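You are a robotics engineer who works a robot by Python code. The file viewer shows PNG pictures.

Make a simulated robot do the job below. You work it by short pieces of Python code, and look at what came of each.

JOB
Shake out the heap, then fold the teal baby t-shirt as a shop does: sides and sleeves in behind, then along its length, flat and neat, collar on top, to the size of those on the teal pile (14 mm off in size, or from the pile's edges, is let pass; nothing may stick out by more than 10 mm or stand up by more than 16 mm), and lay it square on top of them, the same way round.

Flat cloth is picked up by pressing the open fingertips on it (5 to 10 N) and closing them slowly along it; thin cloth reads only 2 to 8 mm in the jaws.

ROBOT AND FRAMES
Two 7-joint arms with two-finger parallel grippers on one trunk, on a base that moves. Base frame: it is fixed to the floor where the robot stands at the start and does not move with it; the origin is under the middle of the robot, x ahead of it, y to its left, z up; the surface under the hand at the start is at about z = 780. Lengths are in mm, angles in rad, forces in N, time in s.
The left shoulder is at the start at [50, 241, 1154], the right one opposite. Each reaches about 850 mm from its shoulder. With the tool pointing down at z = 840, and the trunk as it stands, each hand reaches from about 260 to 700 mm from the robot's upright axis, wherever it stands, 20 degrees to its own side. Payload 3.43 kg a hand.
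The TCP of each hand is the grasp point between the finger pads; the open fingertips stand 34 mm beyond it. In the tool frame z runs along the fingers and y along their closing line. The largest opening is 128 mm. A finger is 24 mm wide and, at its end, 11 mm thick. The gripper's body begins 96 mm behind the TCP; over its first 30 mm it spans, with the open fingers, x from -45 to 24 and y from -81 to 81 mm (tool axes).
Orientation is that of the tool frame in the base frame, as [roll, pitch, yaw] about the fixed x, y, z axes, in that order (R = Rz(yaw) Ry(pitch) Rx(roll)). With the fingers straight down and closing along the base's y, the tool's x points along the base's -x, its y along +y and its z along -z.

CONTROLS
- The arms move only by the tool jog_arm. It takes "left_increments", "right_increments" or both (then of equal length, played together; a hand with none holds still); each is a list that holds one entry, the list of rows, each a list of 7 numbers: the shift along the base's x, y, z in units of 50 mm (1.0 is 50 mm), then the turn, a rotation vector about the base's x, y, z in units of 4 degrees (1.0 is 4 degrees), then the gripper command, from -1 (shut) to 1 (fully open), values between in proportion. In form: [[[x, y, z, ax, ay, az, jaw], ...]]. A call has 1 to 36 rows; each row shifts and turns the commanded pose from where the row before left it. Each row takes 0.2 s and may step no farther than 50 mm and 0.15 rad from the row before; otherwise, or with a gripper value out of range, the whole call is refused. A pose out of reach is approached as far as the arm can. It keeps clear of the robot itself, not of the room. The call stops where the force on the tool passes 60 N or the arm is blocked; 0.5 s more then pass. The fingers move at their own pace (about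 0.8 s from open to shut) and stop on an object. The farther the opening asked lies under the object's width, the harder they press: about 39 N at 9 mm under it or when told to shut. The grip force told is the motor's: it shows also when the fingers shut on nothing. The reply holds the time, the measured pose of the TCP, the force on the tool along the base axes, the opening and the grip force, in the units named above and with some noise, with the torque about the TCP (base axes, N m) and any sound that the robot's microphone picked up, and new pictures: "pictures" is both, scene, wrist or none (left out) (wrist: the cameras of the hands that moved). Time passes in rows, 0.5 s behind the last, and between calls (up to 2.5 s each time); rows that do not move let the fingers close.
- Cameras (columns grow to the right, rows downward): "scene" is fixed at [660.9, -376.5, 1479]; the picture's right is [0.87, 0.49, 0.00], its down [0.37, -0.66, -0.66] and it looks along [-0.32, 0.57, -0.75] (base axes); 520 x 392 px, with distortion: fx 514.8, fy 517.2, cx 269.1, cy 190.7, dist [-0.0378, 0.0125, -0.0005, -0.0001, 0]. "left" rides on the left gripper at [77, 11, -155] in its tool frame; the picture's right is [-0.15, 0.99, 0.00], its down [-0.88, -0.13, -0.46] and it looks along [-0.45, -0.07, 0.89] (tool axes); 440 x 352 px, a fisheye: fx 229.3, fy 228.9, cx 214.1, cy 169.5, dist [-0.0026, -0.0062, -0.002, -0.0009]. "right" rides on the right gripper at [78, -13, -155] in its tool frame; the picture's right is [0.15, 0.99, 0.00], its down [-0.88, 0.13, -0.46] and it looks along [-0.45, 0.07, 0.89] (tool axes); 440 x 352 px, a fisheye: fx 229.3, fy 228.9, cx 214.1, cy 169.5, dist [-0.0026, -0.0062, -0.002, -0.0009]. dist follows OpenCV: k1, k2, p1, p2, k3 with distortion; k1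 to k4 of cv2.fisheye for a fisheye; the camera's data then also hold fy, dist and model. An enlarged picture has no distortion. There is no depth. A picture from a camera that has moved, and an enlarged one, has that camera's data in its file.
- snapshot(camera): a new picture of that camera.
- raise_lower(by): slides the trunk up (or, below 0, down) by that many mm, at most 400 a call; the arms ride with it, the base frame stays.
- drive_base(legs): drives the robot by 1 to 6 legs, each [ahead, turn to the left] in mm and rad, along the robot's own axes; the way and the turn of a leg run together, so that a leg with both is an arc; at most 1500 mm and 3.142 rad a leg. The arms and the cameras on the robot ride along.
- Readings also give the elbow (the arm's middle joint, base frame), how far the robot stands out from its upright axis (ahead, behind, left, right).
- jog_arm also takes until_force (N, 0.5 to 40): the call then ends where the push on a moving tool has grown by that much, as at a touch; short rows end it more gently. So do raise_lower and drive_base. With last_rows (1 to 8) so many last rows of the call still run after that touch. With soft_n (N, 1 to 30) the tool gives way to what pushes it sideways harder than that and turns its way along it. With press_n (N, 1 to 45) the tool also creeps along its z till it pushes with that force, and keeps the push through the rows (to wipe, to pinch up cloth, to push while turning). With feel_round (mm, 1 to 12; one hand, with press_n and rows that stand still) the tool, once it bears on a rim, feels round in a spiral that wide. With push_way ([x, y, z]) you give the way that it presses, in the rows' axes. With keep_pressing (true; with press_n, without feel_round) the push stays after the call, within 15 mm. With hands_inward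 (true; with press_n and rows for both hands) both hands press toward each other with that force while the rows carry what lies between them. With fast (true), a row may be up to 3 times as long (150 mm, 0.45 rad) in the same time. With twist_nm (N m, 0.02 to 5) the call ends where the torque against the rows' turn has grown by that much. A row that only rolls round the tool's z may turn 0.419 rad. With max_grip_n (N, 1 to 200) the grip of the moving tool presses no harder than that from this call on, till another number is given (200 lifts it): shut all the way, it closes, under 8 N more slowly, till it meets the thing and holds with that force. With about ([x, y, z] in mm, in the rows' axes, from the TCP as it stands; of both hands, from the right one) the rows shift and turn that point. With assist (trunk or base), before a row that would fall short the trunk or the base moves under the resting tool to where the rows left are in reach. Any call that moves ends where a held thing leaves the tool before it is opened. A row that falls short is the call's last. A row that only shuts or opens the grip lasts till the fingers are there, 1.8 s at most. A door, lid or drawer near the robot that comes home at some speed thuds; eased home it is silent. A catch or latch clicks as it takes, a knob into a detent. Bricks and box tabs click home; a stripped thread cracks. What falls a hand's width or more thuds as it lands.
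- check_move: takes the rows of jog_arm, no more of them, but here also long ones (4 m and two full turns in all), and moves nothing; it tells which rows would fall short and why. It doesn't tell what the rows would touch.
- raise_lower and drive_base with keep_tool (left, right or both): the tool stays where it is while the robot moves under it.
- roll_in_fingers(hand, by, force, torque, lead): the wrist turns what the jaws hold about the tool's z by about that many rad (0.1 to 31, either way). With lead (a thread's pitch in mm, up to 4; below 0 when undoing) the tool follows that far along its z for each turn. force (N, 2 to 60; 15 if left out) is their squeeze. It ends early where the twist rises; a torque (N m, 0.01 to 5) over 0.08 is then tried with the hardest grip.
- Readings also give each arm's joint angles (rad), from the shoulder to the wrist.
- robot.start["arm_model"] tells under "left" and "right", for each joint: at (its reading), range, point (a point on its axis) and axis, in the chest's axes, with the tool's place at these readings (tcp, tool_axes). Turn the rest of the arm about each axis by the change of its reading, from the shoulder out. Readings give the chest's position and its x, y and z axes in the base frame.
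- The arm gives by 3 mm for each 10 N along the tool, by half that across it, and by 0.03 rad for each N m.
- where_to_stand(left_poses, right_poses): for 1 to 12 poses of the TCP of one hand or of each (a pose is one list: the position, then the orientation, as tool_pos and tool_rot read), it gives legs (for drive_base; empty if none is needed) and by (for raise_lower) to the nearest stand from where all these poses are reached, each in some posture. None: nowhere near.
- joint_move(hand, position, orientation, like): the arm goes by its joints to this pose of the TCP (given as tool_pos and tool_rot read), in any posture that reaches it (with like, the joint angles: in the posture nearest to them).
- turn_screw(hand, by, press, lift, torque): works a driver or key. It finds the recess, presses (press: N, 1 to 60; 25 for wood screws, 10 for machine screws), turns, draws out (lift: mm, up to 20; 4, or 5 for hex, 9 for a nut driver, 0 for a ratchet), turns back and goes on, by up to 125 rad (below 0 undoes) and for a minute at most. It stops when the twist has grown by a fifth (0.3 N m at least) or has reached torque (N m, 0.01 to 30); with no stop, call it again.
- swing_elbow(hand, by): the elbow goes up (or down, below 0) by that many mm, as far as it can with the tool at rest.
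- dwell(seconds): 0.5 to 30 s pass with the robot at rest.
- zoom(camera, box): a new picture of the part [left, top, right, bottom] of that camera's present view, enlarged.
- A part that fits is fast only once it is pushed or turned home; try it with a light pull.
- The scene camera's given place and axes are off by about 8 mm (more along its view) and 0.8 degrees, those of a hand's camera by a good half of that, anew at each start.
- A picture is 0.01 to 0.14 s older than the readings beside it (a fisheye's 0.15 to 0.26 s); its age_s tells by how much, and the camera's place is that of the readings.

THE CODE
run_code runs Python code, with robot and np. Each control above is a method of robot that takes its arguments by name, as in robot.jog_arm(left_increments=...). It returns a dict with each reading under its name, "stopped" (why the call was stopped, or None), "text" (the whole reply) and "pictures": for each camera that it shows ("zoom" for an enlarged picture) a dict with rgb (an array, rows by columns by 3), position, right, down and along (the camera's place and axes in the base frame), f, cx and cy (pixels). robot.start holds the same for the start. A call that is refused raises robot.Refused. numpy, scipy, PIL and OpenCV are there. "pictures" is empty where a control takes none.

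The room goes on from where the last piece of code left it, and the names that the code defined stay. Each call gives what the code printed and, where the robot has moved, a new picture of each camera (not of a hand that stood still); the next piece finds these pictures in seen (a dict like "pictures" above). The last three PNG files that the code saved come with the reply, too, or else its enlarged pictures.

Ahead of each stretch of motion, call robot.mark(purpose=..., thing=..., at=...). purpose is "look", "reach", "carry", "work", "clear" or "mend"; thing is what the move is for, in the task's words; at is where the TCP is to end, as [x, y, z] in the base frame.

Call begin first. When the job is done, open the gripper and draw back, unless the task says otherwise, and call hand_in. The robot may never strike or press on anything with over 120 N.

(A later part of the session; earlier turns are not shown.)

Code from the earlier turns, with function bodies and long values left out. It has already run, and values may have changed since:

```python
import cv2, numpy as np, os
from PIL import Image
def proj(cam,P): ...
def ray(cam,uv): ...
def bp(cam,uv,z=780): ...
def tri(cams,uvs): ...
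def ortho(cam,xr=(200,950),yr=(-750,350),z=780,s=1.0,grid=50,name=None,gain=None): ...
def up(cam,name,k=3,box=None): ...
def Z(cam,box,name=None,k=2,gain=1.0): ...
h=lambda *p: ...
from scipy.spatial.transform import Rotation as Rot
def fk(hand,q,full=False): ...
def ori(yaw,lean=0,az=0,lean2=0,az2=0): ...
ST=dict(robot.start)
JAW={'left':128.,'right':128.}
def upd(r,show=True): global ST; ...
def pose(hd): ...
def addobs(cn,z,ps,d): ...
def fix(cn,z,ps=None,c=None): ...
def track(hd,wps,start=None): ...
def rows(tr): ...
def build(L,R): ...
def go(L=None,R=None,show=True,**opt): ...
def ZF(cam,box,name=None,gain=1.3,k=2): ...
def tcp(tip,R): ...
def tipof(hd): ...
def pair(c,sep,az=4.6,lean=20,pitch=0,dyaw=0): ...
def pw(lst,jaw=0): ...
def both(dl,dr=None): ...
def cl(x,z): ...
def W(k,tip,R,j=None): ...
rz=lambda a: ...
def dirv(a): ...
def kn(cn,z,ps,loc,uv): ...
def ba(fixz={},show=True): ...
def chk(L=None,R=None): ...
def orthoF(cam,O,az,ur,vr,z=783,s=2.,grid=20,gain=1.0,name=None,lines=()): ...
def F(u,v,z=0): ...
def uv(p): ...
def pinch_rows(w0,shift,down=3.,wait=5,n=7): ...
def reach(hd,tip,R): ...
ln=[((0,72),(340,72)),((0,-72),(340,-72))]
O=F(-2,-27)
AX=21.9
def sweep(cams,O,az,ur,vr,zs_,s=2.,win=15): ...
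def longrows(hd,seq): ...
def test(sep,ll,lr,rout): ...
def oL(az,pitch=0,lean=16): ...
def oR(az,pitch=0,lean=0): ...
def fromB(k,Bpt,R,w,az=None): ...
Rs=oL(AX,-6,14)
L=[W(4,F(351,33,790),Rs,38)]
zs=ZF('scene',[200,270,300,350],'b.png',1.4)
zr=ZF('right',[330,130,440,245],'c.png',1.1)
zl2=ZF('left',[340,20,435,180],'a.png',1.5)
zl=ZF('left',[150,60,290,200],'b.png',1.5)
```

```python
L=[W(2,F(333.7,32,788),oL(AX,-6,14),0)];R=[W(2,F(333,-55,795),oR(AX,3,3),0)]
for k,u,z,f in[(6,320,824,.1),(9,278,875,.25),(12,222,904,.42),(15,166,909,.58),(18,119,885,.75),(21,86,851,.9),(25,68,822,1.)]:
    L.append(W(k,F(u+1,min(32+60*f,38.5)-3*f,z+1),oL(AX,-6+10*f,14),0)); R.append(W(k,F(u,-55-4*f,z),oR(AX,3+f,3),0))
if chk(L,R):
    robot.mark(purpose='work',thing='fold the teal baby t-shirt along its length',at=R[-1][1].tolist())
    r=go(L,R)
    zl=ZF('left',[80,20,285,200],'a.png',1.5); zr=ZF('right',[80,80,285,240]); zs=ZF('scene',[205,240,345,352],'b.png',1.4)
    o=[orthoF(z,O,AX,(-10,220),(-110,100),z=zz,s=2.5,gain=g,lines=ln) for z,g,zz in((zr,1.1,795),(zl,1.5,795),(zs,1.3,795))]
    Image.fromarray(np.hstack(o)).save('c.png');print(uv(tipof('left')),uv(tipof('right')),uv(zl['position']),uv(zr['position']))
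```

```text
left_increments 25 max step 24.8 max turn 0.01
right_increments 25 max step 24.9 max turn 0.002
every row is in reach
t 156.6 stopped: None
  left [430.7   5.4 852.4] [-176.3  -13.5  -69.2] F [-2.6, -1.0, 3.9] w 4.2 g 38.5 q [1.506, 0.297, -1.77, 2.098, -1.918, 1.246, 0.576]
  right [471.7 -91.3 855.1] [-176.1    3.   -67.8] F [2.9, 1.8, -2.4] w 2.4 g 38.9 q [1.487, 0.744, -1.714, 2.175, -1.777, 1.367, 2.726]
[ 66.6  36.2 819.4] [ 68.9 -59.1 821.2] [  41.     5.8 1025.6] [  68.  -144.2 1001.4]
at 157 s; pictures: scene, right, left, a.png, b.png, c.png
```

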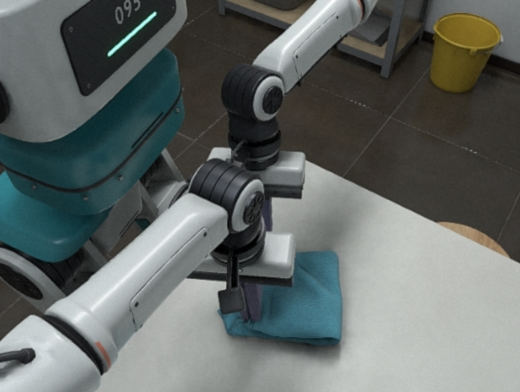

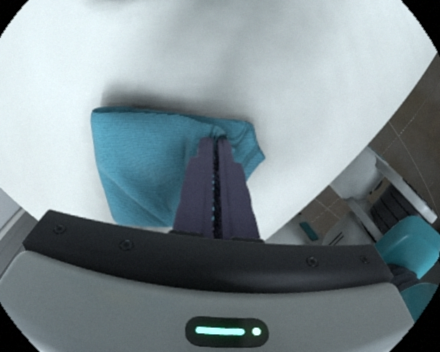

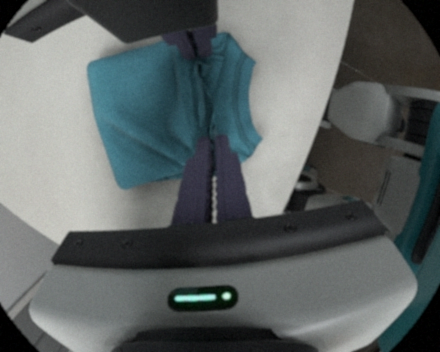

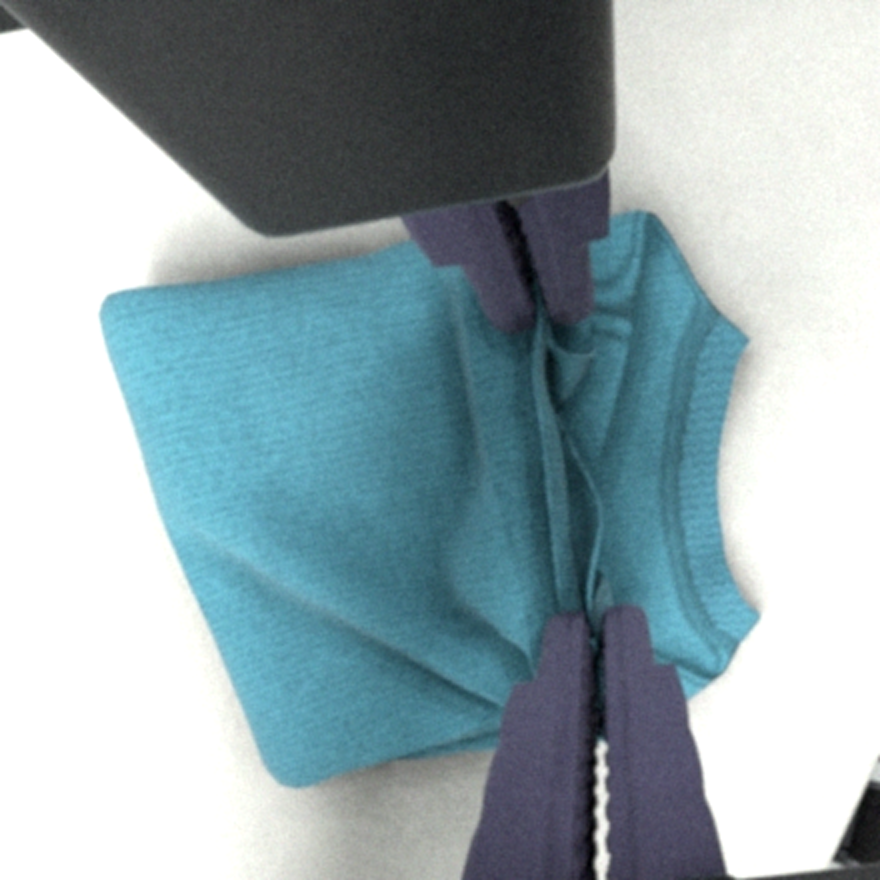

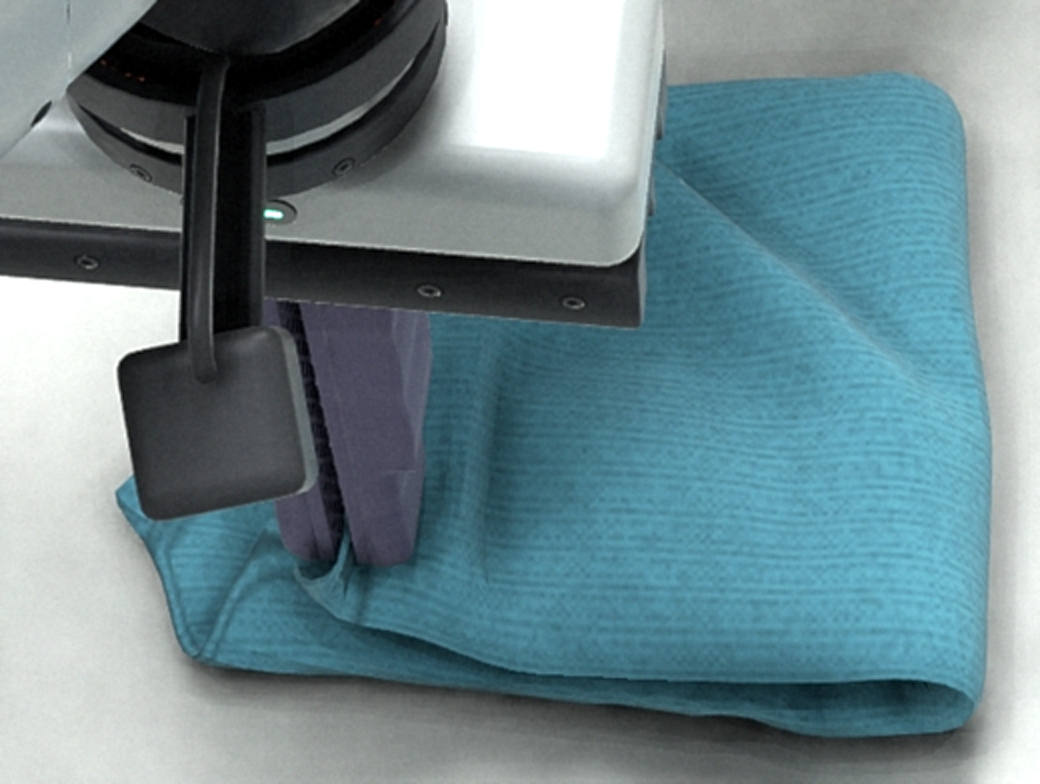

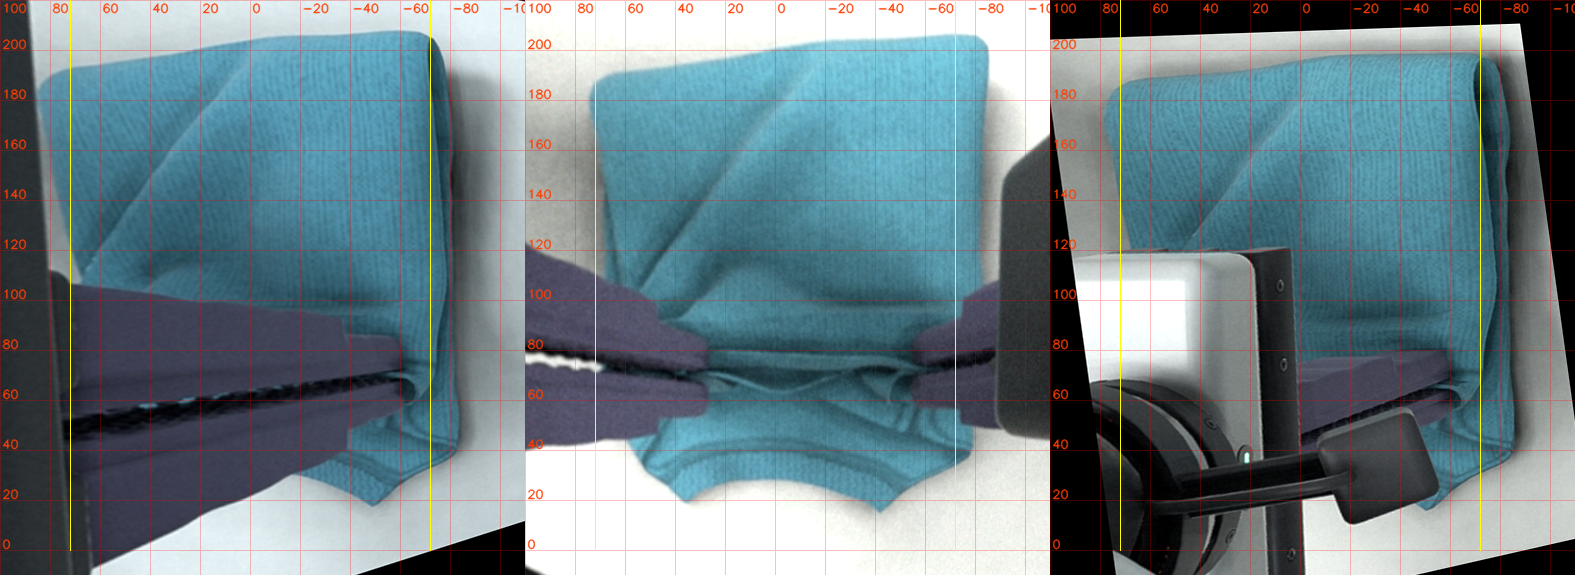

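```python
L=[W(5,F(62,37,819),oL(AX,4,14),0)]; R=[W(5,F(49,-59,816),oR(AX,4,3),0)]
r=go(L,R)
def look3(names=('a.png','b.png','c.png'),zz=795):
    global zl,zr,zs
    zl=ZF('left',[80,20,285,200],names[0],1.5); zr=ZF('right',[80,80,285,240]); zs=ZF('scene',[200,240,345,352],names[1],1.4)
    o=[orthoF(z,O,AX,(-10,220),(-110,100),z=zz,s=2.5,gain=g,lines=ln) for z,g in((zr,1.1),(zl,1.5),(zs,1.3))]
    Image.fromarray(np.hstack(o)).save(names[2]);print(uv(tipof('left')),uv(tipof('right')),uv(zl['position']),uv(zr['position']))
look3()
```

```text
t 158.3 stopped: None
  left [426.1   4.8 851.7] [-175.8  -14.   -69.3] F [-3.6, -0.6, 3.1] w 4.2 g 38.7 q [1.503, 0.295, -1.775, 2.119, -1.943, 1.25, 0.602]
  right [452.8 -99.1 850.5] [-176.     3.1  -67.9] F [2.5, 2.7, -3.1] w 2.4 g 39.3 q [1.471, 0.778, -1.724, 2.246, -1.813, 1.367, 2.768]
[ 62.4  37.1 818.8] [ 48.5 -59.2 816.6] [  35.1    8.1 1025.1] [  47.4 -144.4  996.7]
at 158 s; pictures: scene, right, left, a.png, b.png, c.png
```

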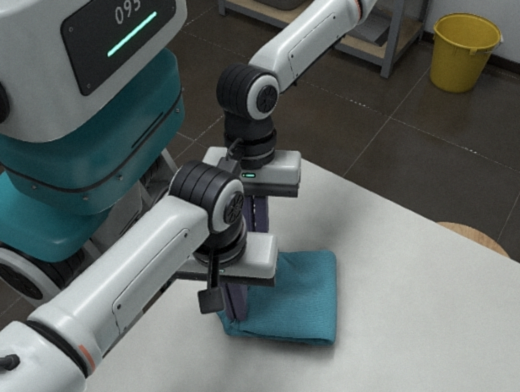

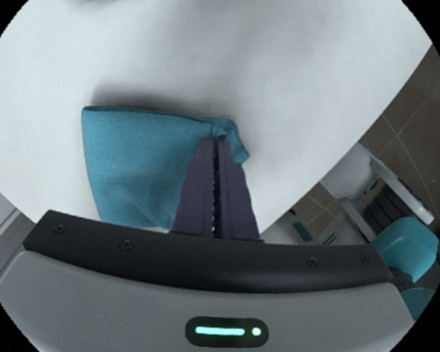

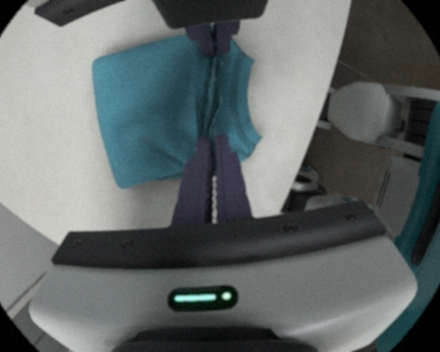

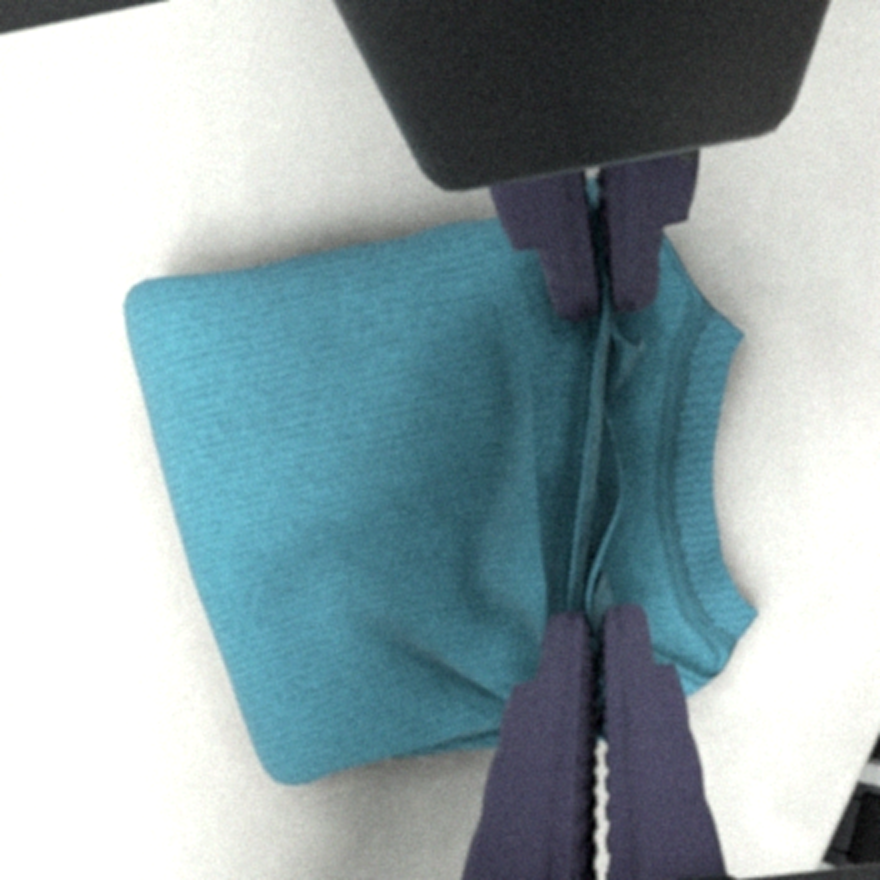

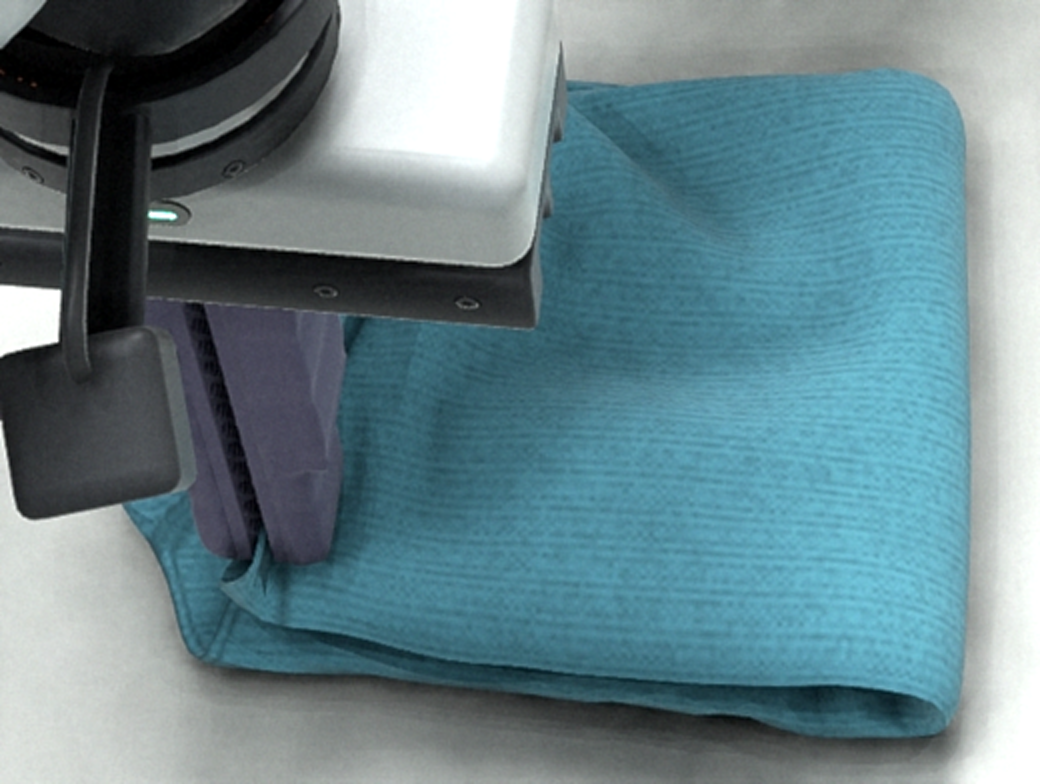

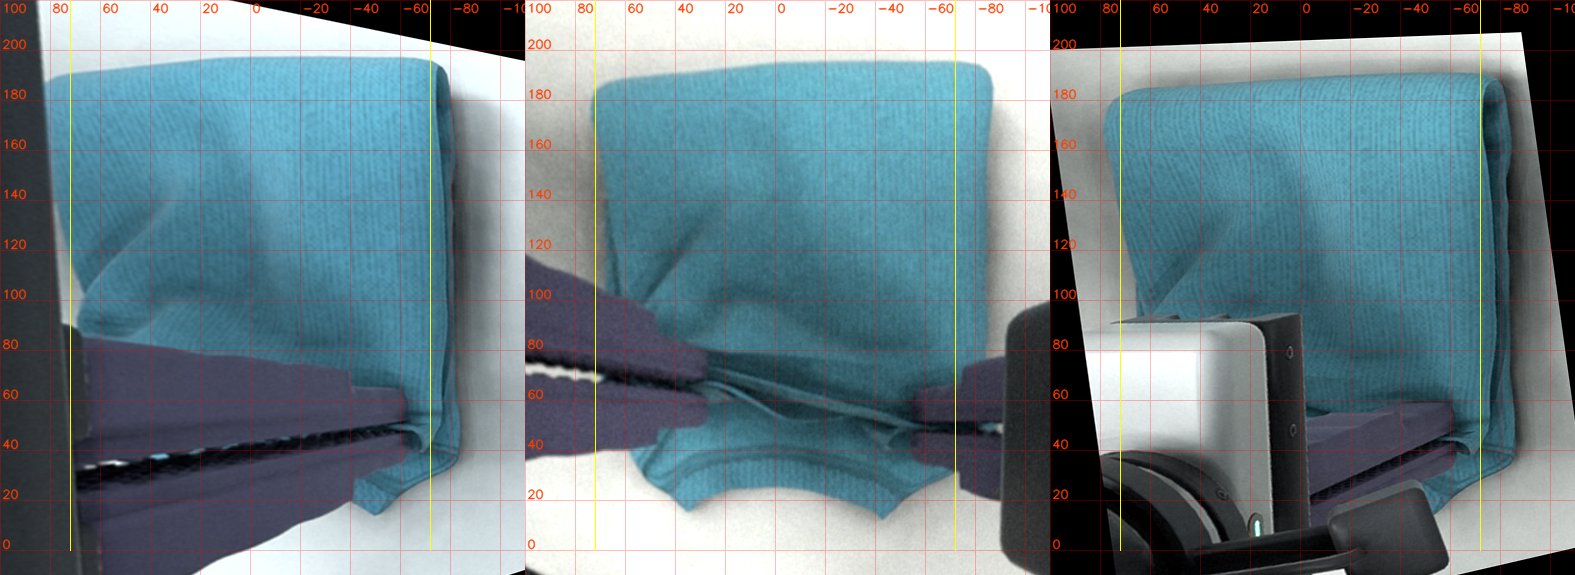

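```python
print({k:v for k,v in ST.items() if k!='text'})
look3()
print(JAW)
```

```text
{'stopped': None, 't': 158.3, 'left_tool_pos': [426.1, 4.8, 851.7], 'left_tool_rot': [-3.068, -0.244, -1.21], 'left_wrist_force': [-3.6, -0.6, 3.1], 'left_moment': [0.47, -0.11, 0.93], 'left_gripper_width': 4.2, 'left_grip_force': 38.7, 'left_joint angles': [1.503, 0.295, -1.775, 2.119, -1.943, 1.25, 0.602], 'left_elbow': [425.0, 346.0, 1130.0], 'right_tool_pos': [452.8, -99.1, 850.5], 'right_tool_rot': [-3.072, 0.054, -1.185], 'right_wrist_force': [2.5, 2.7, -3.1], 'right_moment': [-0.47, -0.11, 0.17], 'right_gripper_width': 2.4, 'right_grip_force': 39.3, 'right_joint angles': [1.471, 0.778, -1.724, 2.246, -1.813, 1.367, 2.768], 'right_elbow': [424.0, -414.0, 1128.0], 'trunk travel left (down, up)': [-327.0, 74.0], 'robot x, y, heading': [102.9, 0.9, 0.089], 'stands out': [410.0, 280.0, 370.0, 510.0], 'chest position': [102.6, 3.8, 1154.6], 'chest axes': [[0.996, 0.0889, 0.0], [-0.0889, 0.996, 0.0], [0.0, 0.0, 1.0]], 'pictures': {'scene': {'position': array([ 660.9, -376.5, 1479. ]), 'right': array([0.9, 0.5, 0. ]), 'down': array([ 0.4, -0.7, -0.7]), 'along': array([-0.3,  0.6, -0.8]), 'f': 514.8, 'cx': 269.1, 'cy': 190.7, 'fy': 517.2, 'dist': array([-0.,  0., -0., -0.,  0.]), 'model': 'radial', 'age_s': 0.09, 'rgb': array([[[ 25,  25,  27],
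        [ 22,  24,  26],
        [ 22,  23,  25],
        ...,
        [119, 124, 126],
        [119, 124, 125],
        [118, 122, 123]],

       [[ 28,  28,  29],
        [ 26,  26,  28],
        [ 22,  24,  25],
        ...,
        [119, 123, 123],
        [119, 124, 124],
        [117, 122, 123]],

       [[ 26,  26,  29],
        [ 24,  25,  27],
        [ 22,  23,  24],
        ...,
        [119, 123, 125],
        [119, 123, 124],
        [117, 121, 121]],

       ...,

       [[ 50,  46,  42],
        [ 50,  47,  43],
        [ 48,  47,  41],
        ...,
        [181, 184, 180],
        [183, 186, 181],
        [181, 185, 180]],

       [[ 50,  46,  43],
        [ 49,  46,  41],
        [ 47,  45,  40],
        ...,
        [181, 184, 180],
        [182, 185, 181],
        [183, 188, 182]],

       [[ 50,  47,  45],
        [ 49,  47,  44],
        [ 46,  44,  40],
        ...,
        [178, 183, 179],
        [180, 185, 179],
        [186, 191, 184]]], shape=(392, 520, 3), dtype=uint8)}, 'right': {'position': array([ 266.3, -156.1, 1209.4]), 'right': array([-0.1,  1. ,  0. ]), 'down': array([0.9, 0.1, 0.5]), 'along': array([ 0.5,  0.1, -0.9]), 'f': 229.3, 'cx': 214.1, 'cy': 169.5, 'fy': 228.9, 'dist': array([-0., -0., -0., -0.]), 'model': 'fisheye', 'age_s': 0.19, 'rgb': array([[[0, 0, 0],
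        [0, 0, 0],
        [0, 0, 0],
        ...,
        [0, 0, 0],
        [0, 0, 0],
        [0, 0, 0]],

       [[0, 0, 0],
        [0, 0, 0],
        [1, 1, 0],
        ...,
        [0, 1, 0],
        [0, 0, 0],
        [0, 0, 0]],

       [[0, 0, 0],
        [0, 0, 0],
        [0, 0, 0],
        ...,
        [0, 2, 2],
        [0, 1, 1],
        [2, 2, 2]],

       ...,

       [[0, 0, 0],
        [1, 0, 0],
        [2, 1, 0],
        ...,
        [0, 0, 0],
        [2, 1, 1],
        [2, 1, 0]],

       [[0, 0, 0],
        [1, 0, 1],
        [1, 0, 1],
        ...,
        [1, 1, 1],
        [3, 3, 2],
        [1, 0, 0]],

       [[1, 1, 0],
        [0, 0, 0],
        [1, 0, 2],
        ...,
        [0, 0, 0],
        [0, 0, 1],
        [0, 0, 0]]], shape=(352, 440, 3), dtype=uint8)}, 'left': {'position': array([ 435.5,  230.9, 1216.3]), 'right': array([ 0.1,  1. , -0. ]), 'down': array([ 0.9, -0.1,  0.5]), 'along': array([ 0.4, -0.1, -0.9]), 'f': 229.3, 'cx': 214.1, 'cy': 169.5, 'fy': 228.9, 'dist': array([-0., -0., -0., -0.]), 'model': 'fisheye', 'age_s': 0.213, 'rgb': array([[[0, 0, 0],
        [0, 0, 0],
        [0, 1, 0],
        ...,
        [3, 1, 3],
        [1, 0, 1],
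        [0, 0, 0]],

       [[0, 0, 0],
        [0, 0, 0],
        [0, 0, 0],
        ...,
        [3, 2, 3],
        [0, 0, 0],
        [0, 0, 0]],

       [[1, 0, 2],
        [0, 0, 0],
        [0, 0, 0],
        ...,
        [1, 2, 2],
        [1, 2, 1],
        [1, 0, 0]],

       ...,

       [[0, 0, 0],
        [0, 0, 0],
        [0, 0, 0],
        ...,
        [3, 3, 3],
        [2, 1, 1],
        [0, 0, 0]],

       [[1, 1, 0],
        [3, 3, 0],
        [4, 4, 2],
        ...,
        [1, 0, 1],
        [0, 0, 0],
        [4, 3, 4]],

       [[2, 0, 0],
        [1, 0, 0],
        [1, 1, 1],
        ...,
        [0, 0, 0],
        [0, 0, 0],
        [0, 2, 2]]], shape=(352, 440, 3), dtype=uint8)}}, 'arm_model': {'left': {'at': [1.87099, 0.66497, -1.57062, 1.44356, -1.35577, 1.7832, -2.33926], 'range': [[-1.15192, 2.96706], [-0.40143, 2.56563], [-2.56563, 2.56563], [0.03491, 2.51327], [-2.86234, 2.86234], [-2.00713, 2.00713], [-3.00197, 3.00197]], 'point': [[50.0, 176.7, 0.0], [50.0, 241.1, 0.0], [119.9, 298.5, 21.6], [294.8, 416.7, 75.8], [373.5, 363.5, 100.1], [512.2, 220.2, 143.1], [512.2, 220.2, 88.1]], 'axis': [[0.0, -1.0, 0.0], [-0.2957, 0.0, 0.9553], [-0.7518, -0.617, -0.2327], [0.2957, -0.0001, -0.9553], [-0.68, 0.7024, -0.2106], [0.7186, 0.6954, -0.0009], [0.0009, 0.0004, 1.0]], 'slides': [False, False, False, False, False, False, False], 'tcp': [512.0, 220.1, -92.9], 'tool_axes': [[-1.0, -0.0004, 0.0009], [-0.0004, 1.0, -0.0004], [-0.0009, -0.0004, -1.0]]}, 'right': {'at': [1.54462, 0.63617, -1.05139, 2.10085, -1.31895, 2.00975, -1.6263], 'range': [[-1.15192, 2.96706], [-0.40143, 2.56563], [-2.56563, 2.56563], [0.03491, 2.51327], [-2.86234, 2.86234], [-2.00713, 2.00713], [-3.00197, 3.00197]], 'point': [[50.0, -176.8, 0.0], [50.0, -241.2, 0.0], [124.8, -296.4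, -2.0], [309.8, -411.4, 3.1], [333.8, -327.9, 48.7], [343.9, -143.7, 135.8], [343.9, -143.6, 80.8]], 'axis': [[0.0, -1.0, 0.0], [-0.0261, 0.0, -0.9997], [0.8041, -0.5942, -0.021], [-0.2722, -0.3993, 0.8755], [0.0495, 0.9028, 0.4272], [-0.9985, 0.0551, -0.0007], [0.0008, 0.0024, -1.0]], 'slides': [False, False, False, False, False, False, False], 'tcp': [344.1, -143.1, -100.2], 'tool_axes': [[-1.0, -0.0003, -0.0008], [-0.0003, 1.0, 0.0024], [0.0008, 0.0024, -1.0]]}}, "left joints allow a turn about the tool's z of": [3.84, -2.967], 'left_mean force': [-2.35, 1.65, 7.09], 'left_still pressing with': 7, 'right_mean force': [1.28, 1.88, -2.21], "right joints allow a turn about the tool's z of": [0.175, -5.76]}
[ 62.4  37.1 818.8] [ 48.5 -59.2 816.6] [  35.1    8.1 1025.1] [  47.4 -144.4  996.7]
{'left': 0.0, 'right': 0.0}
at 158 s; pictures: a.png, b.png, c.png
```

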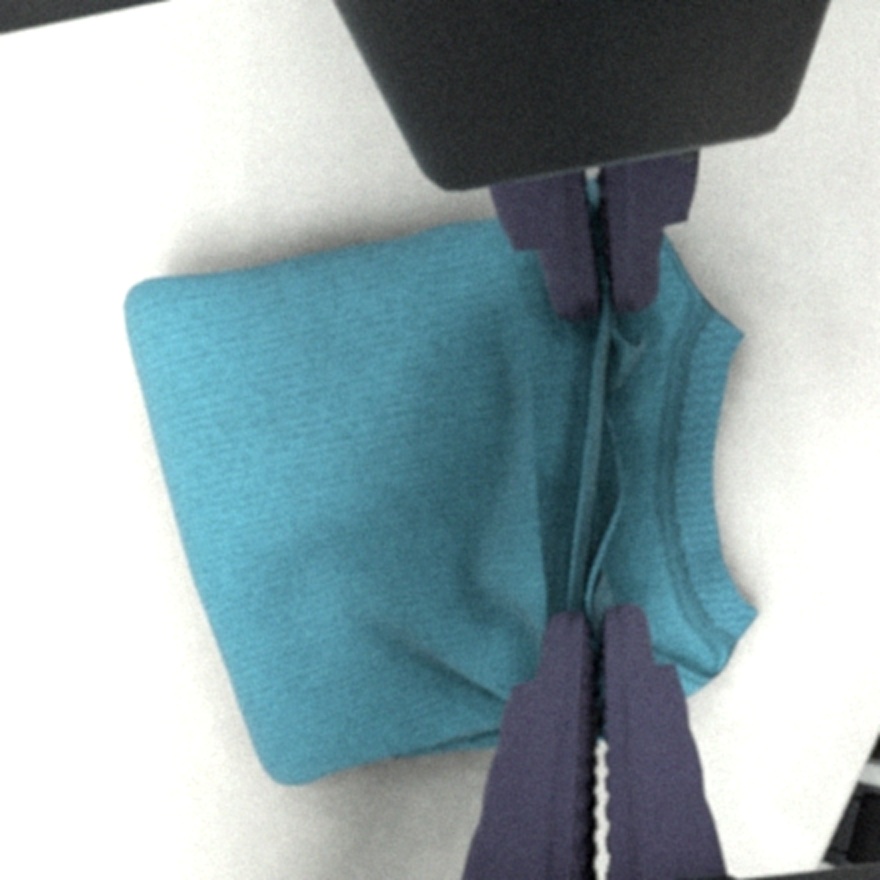

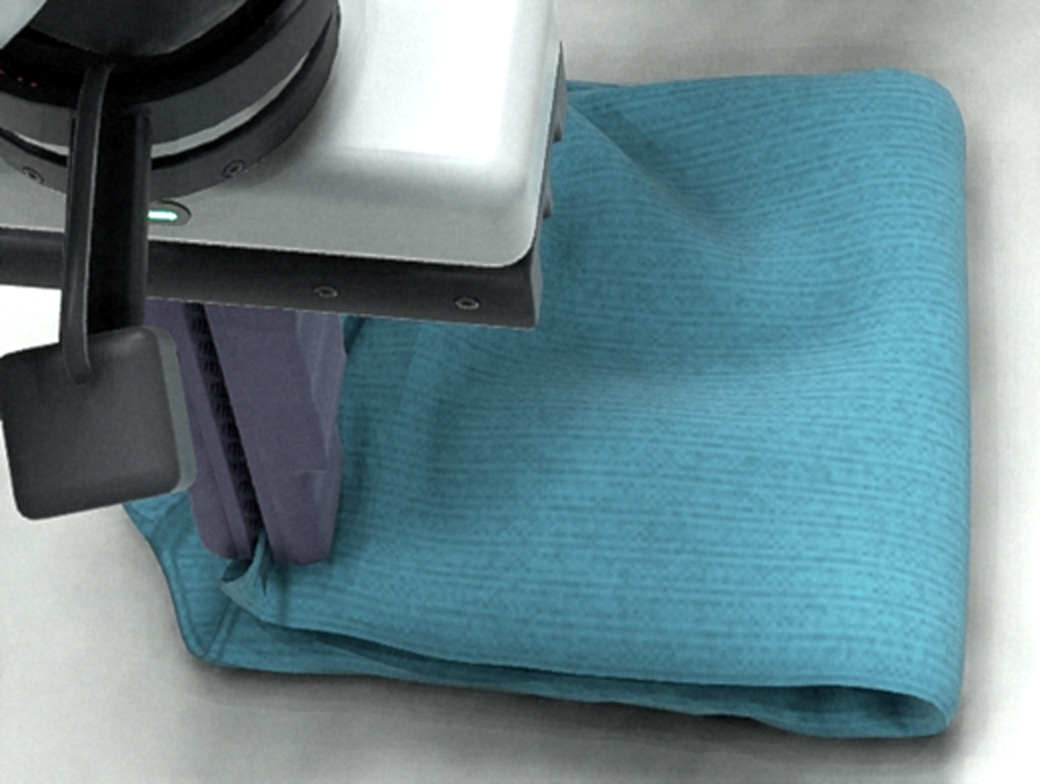

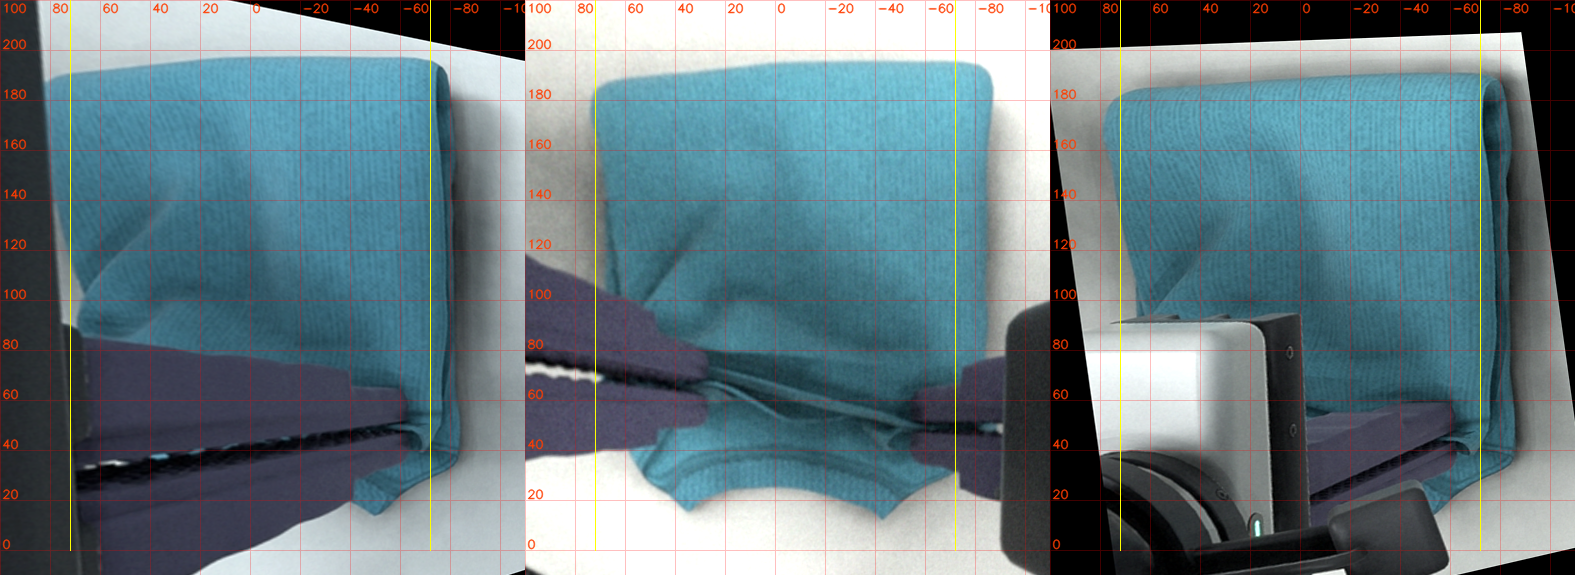

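```python
def P6(tip,R): return list(map(float,np.r_[tcp(tip,R),Rot.from_matrix(R).as_euler('xyz')]))
cP=np.array([677.6,-215.3,855.]); eP=dirv(80.5-90)
for ll,lr in((14,3),(10,7),(8.5,8.5)):
  for p in(-40,-55):
    Ls=[P6(cP-48*eP,oL(80.5,p,ll)),P6(cP-48*eP-dirv(80.5)*120+[0,0,130],oL(80.5,-5,ll))]
    Rs=[P6(cP+48*eP,oR(80.5,p,lr)),P6(cP+48*eP-dirv(80.5)*120+[0,0,130],oR(80.5,-5,lr))]
    r=robot.where_to_stand(left_poses=Ls,right_poses=Rs); print(ll,lr,p,r['text'])
for p in(10,14,18):
    print(p); chk([W(4,F(58,37,790),oL(AX,p,10),0)],[W(4,F(45,-59,790),oR(AX,p,7),0)])
```

```text
14 3 -40 legs: None
by: None
14 3 -55 legs: None
by: None
10 7 -40 legs: None
by: None
10 7 -55 legs: None
by: None
8.5 8.5 -40 legs: None
by: None
8.5 8.5 -55 legs: None
by: None
10
left_increments 4 max step 10.3 max turn 0.043
right_increments 4 max step 9.7 max turn 0.043
every row is in reach
14
left_increments 4 max step 10.7 max turn 0.064
right_increments 4 max step 10.1 max turn 0.065
every row is in reach
18
left_increments 4 max step 11.1 max turn 0.087
right_increments 4 max step 10.6 max turn 0.087
every row is in reach
at 158 s; pictures: scene
```

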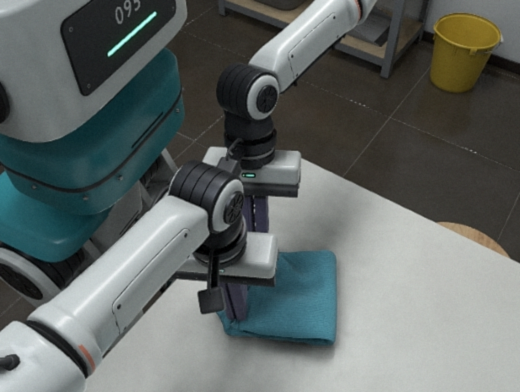

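```python
for ll,lr in((14,3),(10,7)):
  for p in(-5,-25,-40,-55):
    c=cP if p<-10 else cP-dirv(80.5)*120+[0,0,130]
    a=robot.where_to_stand(left_poses=[P6(c-48*eP,oL(80.5,p,ll))])['text'].replace('\n',' ')
    b=robot.where_to_stand(right_poses=[P6(c+48*eP,oR(80.5,p,lr))])['text'].replace('\n',' ')
    print(ll,lr,p,'| L',a,'| R',b)
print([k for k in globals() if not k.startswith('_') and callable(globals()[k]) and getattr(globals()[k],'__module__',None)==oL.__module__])
```

```text
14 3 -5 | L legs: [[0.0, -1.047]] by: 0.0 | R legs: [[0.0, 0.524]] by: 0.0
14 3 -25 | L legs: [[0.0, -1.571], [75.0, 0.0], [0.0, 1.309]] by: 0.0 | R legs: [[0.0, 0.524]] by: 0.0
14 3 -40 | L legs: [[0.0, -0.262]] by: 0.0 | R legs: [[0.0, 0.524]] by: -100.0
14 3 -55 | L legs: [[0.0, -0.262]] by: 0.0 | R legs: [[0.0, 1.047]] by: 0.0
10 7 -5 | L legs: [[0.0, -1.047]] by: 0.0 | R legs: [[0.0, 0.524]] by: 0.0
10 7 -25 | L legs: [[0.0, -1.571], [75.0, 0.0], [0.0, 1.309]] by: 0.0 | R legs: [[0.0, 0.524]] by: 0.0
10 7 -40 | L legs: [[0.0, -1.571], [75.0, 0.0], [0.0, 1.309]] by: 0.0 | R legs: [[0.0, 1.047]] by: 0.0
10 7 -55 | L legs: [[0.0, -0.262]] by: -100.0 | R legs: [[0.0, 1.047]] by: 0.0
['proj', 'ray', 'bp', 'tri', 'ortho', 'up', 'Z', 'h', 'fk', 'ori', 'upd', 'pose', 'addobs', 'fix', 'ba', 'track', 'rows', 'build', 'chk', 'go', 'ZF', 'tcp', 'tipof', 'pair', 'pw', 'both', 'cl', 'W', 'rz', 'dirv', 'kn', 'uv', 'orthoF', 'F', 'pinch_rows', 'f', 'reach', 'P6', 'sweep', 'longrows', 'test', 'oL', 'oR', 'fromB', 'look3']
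at 158 s; pictures: scene
```

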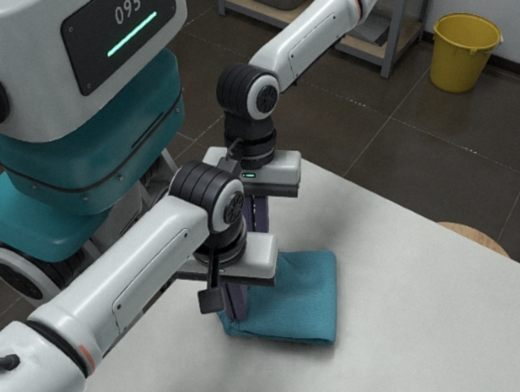

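```python
B0=np.array([102.6,3.8,0.]); H0=np.degrees(0.089)
def rel(tip,R,b,hd_,dz=0):
    M=rz(H0-hd_); return M@(np.array(tip)-np.array([b[0],b[1],dz]))+B0, M@R
def testlay(b,hd_,ll,lr,pf,sep=96,dz=0,full=False):
    sL=[];sR=[]
    def add(c,az,p,moved):
        e=dirv(az+90)
        for s_,tip,R in((sL,c+e*sep/2,oL(az,p,ll)),(sR,c-e*sep/2,oR(az,p,lr))):
            s_.append((*(rel(tip,R,b,hd_,dz) if moved else (tip,R)),None))
    add(F(110,-11,930),AX,0,False)
    add(np.array([570,-150,1010.]),50,0,False)
    a=dirv(80.5)
    add(cP-a*130+[0,0,150],80.5,0,True)
    add(cP-a*100+[0,0,100],80.5,pf*0.3,True)
    add(cP-a*50+[0,0,45],80.5,pf*0.7,True)
    add(cP,80.5,pf,True)
    add(cP+a*50+[0,0,25],80.5,pf,True)
    t=robot.check_move(left_increments=longrows('left',sL),right_increments=longrows('right',sR))['text']
    return 'ok' if t.startswith('every') else (t if full else t[:260].replace('\n',' | '))
for b,hd_ in(((175,0),0),((190,0),0),((190,0),-8),((190,0),8),((180,-60),0)):
    for ll,lr in((14,3),(9,8)):
        print(b,hd_,ll,lr,testlay(b,hd_,ll,lr,-45))
```

```text
(175, 0) 0 14 3 left hand would fall short: row 3, 4, 5, 7 (row 3: the arm would meet the robot's body; short by 137.0 mm and 0.471 rad; another posture of the arm reaches the last pose; with assist the robot looks for a place from which the rows are in reach) | right hand woul
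(175, 0) 0 9 8 left hand would fall short: row 3, 4, 5 (row 3: the arm would meet the robot's body; short by 152.0 mm and 0.524 rad; another posture of the arm reaches the last pose; with assist the robot looks for a place from which the rows are in reach) | right hand would f
(190, 0) 0 14 3 left hand would fall short: row 3, 4, 5 (row 3: the arm would meet the robot's body; short by 136.0 mm and 0.471 rad; another posture of the arm reaches the last pose; with assist the robot looks for a place from which the rows are in reach) | right hand would f
(190, 0) 0 9 8 left hand would fall short: row 3, 4, 5, 7 (row 3: the arm would meet the robot's body; short by 151.0 mm and 0.524 rad; another posture of the arm reaches the last pose; with assist the robot looks for a place from which the rows are in reach) | right hand woul
(190, 0) -8 14 3 left hand would fall short: row 3, 4, 5 (row 3: the arm would meet the robot's body; short by 86.0 mm and 0.524 rad; another posture of the arm reaches the last pose; with assist the robot looks for a place from which the rows are in reach) | right hand would fa
(190, 0) -8 9 8 left hand would fall short: row 3, 4, 5 (row 3: the arm would meet the robot's body; short by 99.0 mm and 0.593 rad; another posture of the arm reaches the last pose; with assist the robot looks for a place from which the rows are in reach) | right hand would fa
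(190, 0) 8 14 3 left hand would fall short: row 3, 4, 5 (row 3: the arm would meet the robot's body; short by 191.0 mm and 0.401 rad; another posture of the arm reaches the last pose; with assist the robot looks for a place from which the rows are in reach)
(190, 0) 8 9 8 left hand would fall short: row 3, 4, 5 (row 3: the arm would meet the robot's body; short by 208.0 mm and 0.419 rad; another posture of the arm reaches the last pose; with assist the robot looks for a place from which the rows are in reach)
(180, -60) 0 14 3 left hand would fall short: row 3, 4 (row 3: the arm would meet the robot's body; short by 79.0 mm and 0.401 rad; another posture of the arm reaches the last pose; with assist the robot looks for a place from which the rows are in reach) | right hand would fall 
(180, -60) 0 9 8 left hand would fall short: row 3, 4, 5 (row 3: the arm would meet the robot's body; short by 93.0 mm and 0.489 rad; another posture of the arm reaches the last pose; with assist the robot looks for a place from which the rows are in reach) | right hand would fa
at 158 s; pictures: scene
```

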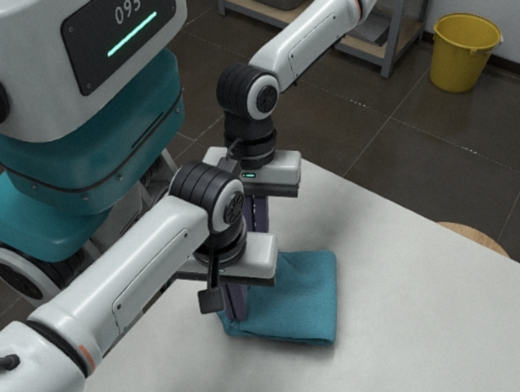

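```python
import re
def testlay(b,hd_,ll,lr,p0,pf,sep=96,dz=0,full=False,far=130):
    sL=[];sR=[]
    def add(c,az,p,moved):
        e=dirv(az+90)
        for s_,tip,R in((sL,c+e*sep/2,oL(az,p,ll)),(sR,c-e*sep/2,oR(az,p,lr))):
            s_.append((*(rel(tip,R,b,hd_,dz) if moved else (tip,R)),None))
    add(F(110,-11,930),AX,0,False)
    add(np.array([560,-120,990.]),50,p0*0.5,False)
    a=dirv(80.5)
    add(cP-a*far+[0,0,145],80.5,p0,True)
    add(cP-a*(far-15)+[0,0,105],80.5,p0,True)
    add(cP-a*55+[0,0,45],80.5,(p0+pf)/2,True)
    add(cP,80.5,pf,True)
    add(cP+a*50+[0,0,25],80.5,pf,True)
    t=robot.check_move(left_increments=longrows('left',sL),right_increments=longrows('right',sR))['text']
    if t.startswith('every'): return 'ok'
    if full: return t
    return ' | '.join(re.sub(r'; (another|with assist|no |a shift|the trunk).*','',l).replace(' hand would fall short','') for l in t.split('\n'))[:300]
for b,hd_ in(((175,0),0),((175,0),-8),((185,-40),0),((180,-80),0),((175,-120),0)):
    for p0 in(-30,-45):
        print(b,hd_,p0,testlay(b,hd_,12,5,p0,-45))
```

```text
(175, 0) 0 -30 left: row 3, 4, 7 (row 3: the arm would meet the robot's body; short by 41.0 mm and 0.14 rad | right: row 4, 7 (row 4: the arm would meet the other arm; short by 28.0 mm and 0.0 rad
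(175, 0) 0 -45 left: row 7 (row 7: the arm would meet the other arm; short by 41.0 mm and 0.0 rad | right: row 3, 7 (row 3: the arm would meet the other arm; short by 16.0 mm and 0.087 rad
(175, 0) -8 -30 right: row 6, 7 (row 6: the arm would meet the other arm; short by 57.0 mm and 0.105 rad
(175, 0) -8 -45 right: row 3, 6, 7 (row 3: the arm would meet the other arm; short by 42.0 mm and 0.332 rad
(185, -40) 0 -30 left: row 7 (row 7: the arm would meet the other arm; short by 52.0 mm and 0.0 rad | right: row 7 (row 7: the arm would meet the robot's body; short by 44.0 mm and 0.0 rad
(185, -40) 0 -45 left: row 7 (row 7: the arm would meet the other arm; short by 52.0 mm and 0.0 rad | right: row 7 (row 7: the arm would meet the robot's body; short by 44.0 mm and 0.0 rad
(180, -80) 0 -30 right: row 6, 7 (row 6: the arm would meet the robot's body; short by 24.0 mm and 0.035 rad
(180, -80) 0 -45 right: row 6, 7 (row 6: the arm would meet the other arm; short by 40.0 mm and 0.0 rad
(175, -120) 0 -30 right: row 6, 7 (row 6: the arm would meet the other arm; short by 58.0 mm and 0.105 rad
(175, -120) 0 -45 right: row 5, 6, 7 (row 5: the arm would meet the other arm; short by 24.0 mm and 0.0 rad
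at 158 s; pictures: scene
```

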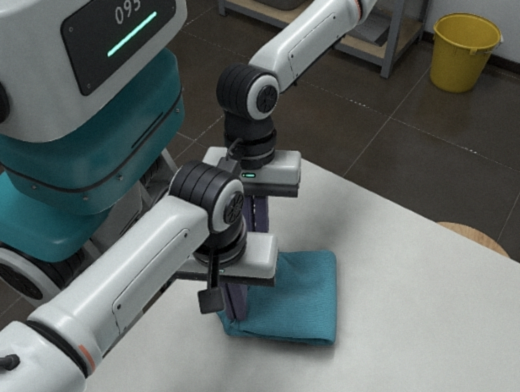

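```python
import time
def testlay(b,hd_,ll,lr,p0,pf,sep=96,dz=0,full=False,far=135):
    sL=[];sR=[]
    def add(c,az,p,moved):
        e=dirv(az+90)
        for s_,tip,R in((sL,c+e*sep/2,oL(az,p,ll)),(sR,c-e*sep/2,oR(az,p,lr))):
            s_.append((*(rel(tip,R,b,hd_,dz) if moved else (tip,R)),None))
    add(F(110,-11,930),AX,0,False)
    add(np.array([560,-120,990.]),50,p0*0.5,False)
    a=dirv(80.5)
    add(cP-a*far+[0,0,145],80.5,p0,True)
    add(cP-a*(far-15)+[0,0,105],80.5,p0,True)
    add(cP-a*55+[0,0,45],80.5,(p0+pf)/2,True)
    add(cP,80.5,pf,True)
    add(cP+a*30+[0,0,10],80.5,pf,True)
    add(cP+a*40+[0,0,60],80.5,pf+10,True)
    t=robot.check_move(left_increments=longrows('left',sL),right_increments=longrows('right',sR))['text']
    if t.startswith('every'): return 'ok'
    if full: return t
    s=' | '.join(re.sub(r'; (another|with assist|no |a shift|the trunk).*','',l).replace(' hand would fall short','') for l in t.split('\n'))
    return s.replace('the arm would meet ','').replace('short by ','')[:200]
t0=time.time()
for b,hd_ in(((180,0),0),((180,-40),0),((170,-80),4)):
    for dz in(-90,-45,0,60):
        print(b,hd_,dz,testlay(b,hd_,12,5,-35,-35,dz=dz))
print(time.time()-t0)
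```

```text
(180, 0) 0 -90 left: row 3, 4 (row 3: the other arm; 64.0 mm and 0.192 rad | right: row 4 (row 4: the other arm; 15.0 mm and 0.0 rad
(180, 0) 0 -45 left: row 3 (row 3: the other arm; 38.0 mm and 0.122 rad
(180, 0) 0 0 left: row 3 (row 3: the robot's body; 22.0 mm and 0.07 rad
(180, 0) 0 60 left: row 3, 4 (row 3: the robot's body; 20.0 mm and 0.07 rad
(180, -40) 0 -90 left: row 3 (row 3: the other arm; 51.0 mm and 0.192 rad | right: row 4 (row 4: the other arm; 17.0 mm and 0.0 rad
(180, -40) 0 -45 left: row 3 (row 3: the other arm; 23.0 mm and 0.087 rad | right: row 4 (row 4: the other arm; 15.0 mm and 0.0 rad
(180, -40) 0 0 ok
(180, -40) 0 60 ok
(170, -80) 4 -90 left: row 3 (row 3: the other arm; 30.0 mm and 0.105 rad | right: row 4, 7 (row 4: the other arm; 13.0 mm and 0.0 rad
(170, -80) 4 -45 left: row 3 (row 3: the other arm; 4.0 mm and 0.017 rad
(170, -80) 4 0 ok
(170, -80) 4 60 right: row 7 (row 7: the robot's body; 15.0 mm and 0.0 rad
13.640092134475708
at 158 s; pictures: scene
```

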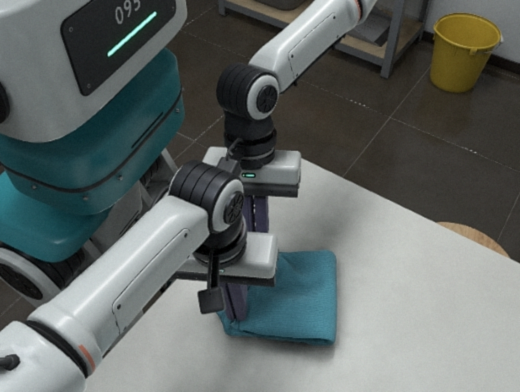

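```python
for b,hd_ in(((180,0),-5),((180,-5),-8),((180,-25),-3)):
    for ll,lr in((14,3),(9,8)):
        for p0,pf in((-35,-35),(-40,-45)):
            print(b,hd_,ll,lr,p0,pf,'|',testlay(b,hd_,ll,lr,p0,pf,dz=0),'|| +40:',testlay(b,hd_,ll,lr,p0,pf,dz=40))
```

```text
(180, 0) -5 14 3 -35 -35 | left: row 3 (row 3: the other arm; 20.0 mm and 0.087 rad || +40: ok
(180, 0) -5 14 3 -40 -45 | left: row 3, 7, 8 (row 3: the other arm; 20.0 mm and 0.087 rad | right: row 6, 7 (row 6: the other arm; 5.0 mm and 0.0 rad || +40: left: row 8 (row 8: the other arm; 40.0 mm and 0.122 rad | right: row 6, 7, 8 (row 6: the other arm; 14.0 mm and 0.0 rad
(180, 0) -5 9 8 -35 -35 | left: row 3, 7 (row 3: the other arm; 20.0 mm and 0.087 rad | right: row 7 (row 7: the arm is stretched; 18.0 mm and 0.0 rad || +40: left: row 7, 8 (row 7: the other arm; 17.0 mm and 0.0 rad | right: row 7 (row 7: the arm is stretched; 29.0 mm and 0.0 rad
(180, 0) -5 9 8 -40 -45 | left: row 8 (row 8: the other arm; 35.0 mm and 0.105 rad | right: row 3, 6, 7, 8 (row 3: the other arm; 33.0 mm and 0.227 rad || +40: left: row 8 (row 8: the other arm; 25.0 mm and 0.087 rad | right: row 3, 6, 7, 8 (row 3: the other arm; 14.0 mm and 0.087 rad
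(180, -5) -8 14 3 -35 -35 | left: row 7 (row 7: the other arm; 12.0 mm and 0.0 rad | right: row 7 (row 7: the robot's body; 13.0 mm and 0.0 rad || +40: left: row 7, 8 (row 7: the other arm; 14.0 mm and 0.0 rad | right: row 7 (row 7: the robot's body; 25.0 mm and 0.0 rad
(180, -5) -8 14 3 -40 -45 | left: row 8 (row 8: the other arm; 28.0 mm and 0.087 rad | right: row 3, 6, 7, 8 (row 3: the other arm; 29.0 mm and 0.227 rad || +40: left: row 8 (row 8: the other arm; 21.0 mm and 0.07 rad | right: row 3, 6, 7, 8 (row 3: the other arm; 11.0 mm and 0.087 rad
(180, -5) -8 9 8 -35 -35 | left: row 8 (row 8: the other arm; 41.0 mm and 0.14 rad | right: row 3, 6, 7, 8 (row 3: the other arm; 31.0 mm and 0.244 rad || +40: left: row 8 (row 8: the other arm; 32.0 mm and 0.105 rad | right: row 6, 7, 8 (row 6: the arm is stretched; 36.0 mm and 0.0 rad
(180, -5) -8 9 8 -40 -45 | right: row 3, 6, 7, 8 (row 3: the other arm; 37.0 mm and 0.297 rad || +40: right: row 3, 5, 6, 7, 8 (row 3: the other arm; 29.0 mm and 0.227 rad
(180, -25) -3 14 3 -35 -35 | ok || +40: ok
(180, -25) -3 14 3 -40 -45 | left: row 8 (row 8: the other arm; 47.0 mm and 0.157 rad | right: row 6, 7, 8 (row 6: the other arm; 5.0 mm and 0.0 rad || +40: left: row 8 (row 8: the other arm; 45.0 mm and 0.14 rad | right: row 6, 7, 8 (row 6: the arm is stretched; 12.0 mm and 0.0 rad
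(180, -25) -3 9 8 -35 -35 | left: row 7, 8 (row 7: the other arm; 17.0 mm and 0.0 rad | right: row 7, 8 (row 7: the robot's body; 20.0 mm and 0.0 rad || +40: left: row 7 (row 7: the other arm; 20.0 mm and 0.0 rad | right: row 7 (row 7: the arm is stretched; 30.0 mm and 0.0 rad
(180, -25) -3 9 8 -40 -45 | left: row 8 (row 8: the other arm; 32.0 mm and 0.105 rad | right: row 3, 6, 7, 8 (row 3: the other arm; 15.0 mm and 0.105 rad || +40: left: row 8 (row 8: the other arm; 24.0 mm and 0.07 rad | right: row 6, 7, 8 (row 6: the arm is stretched; 42.0 mm and 0.017 rad
at 158 s; pictures: scene
```

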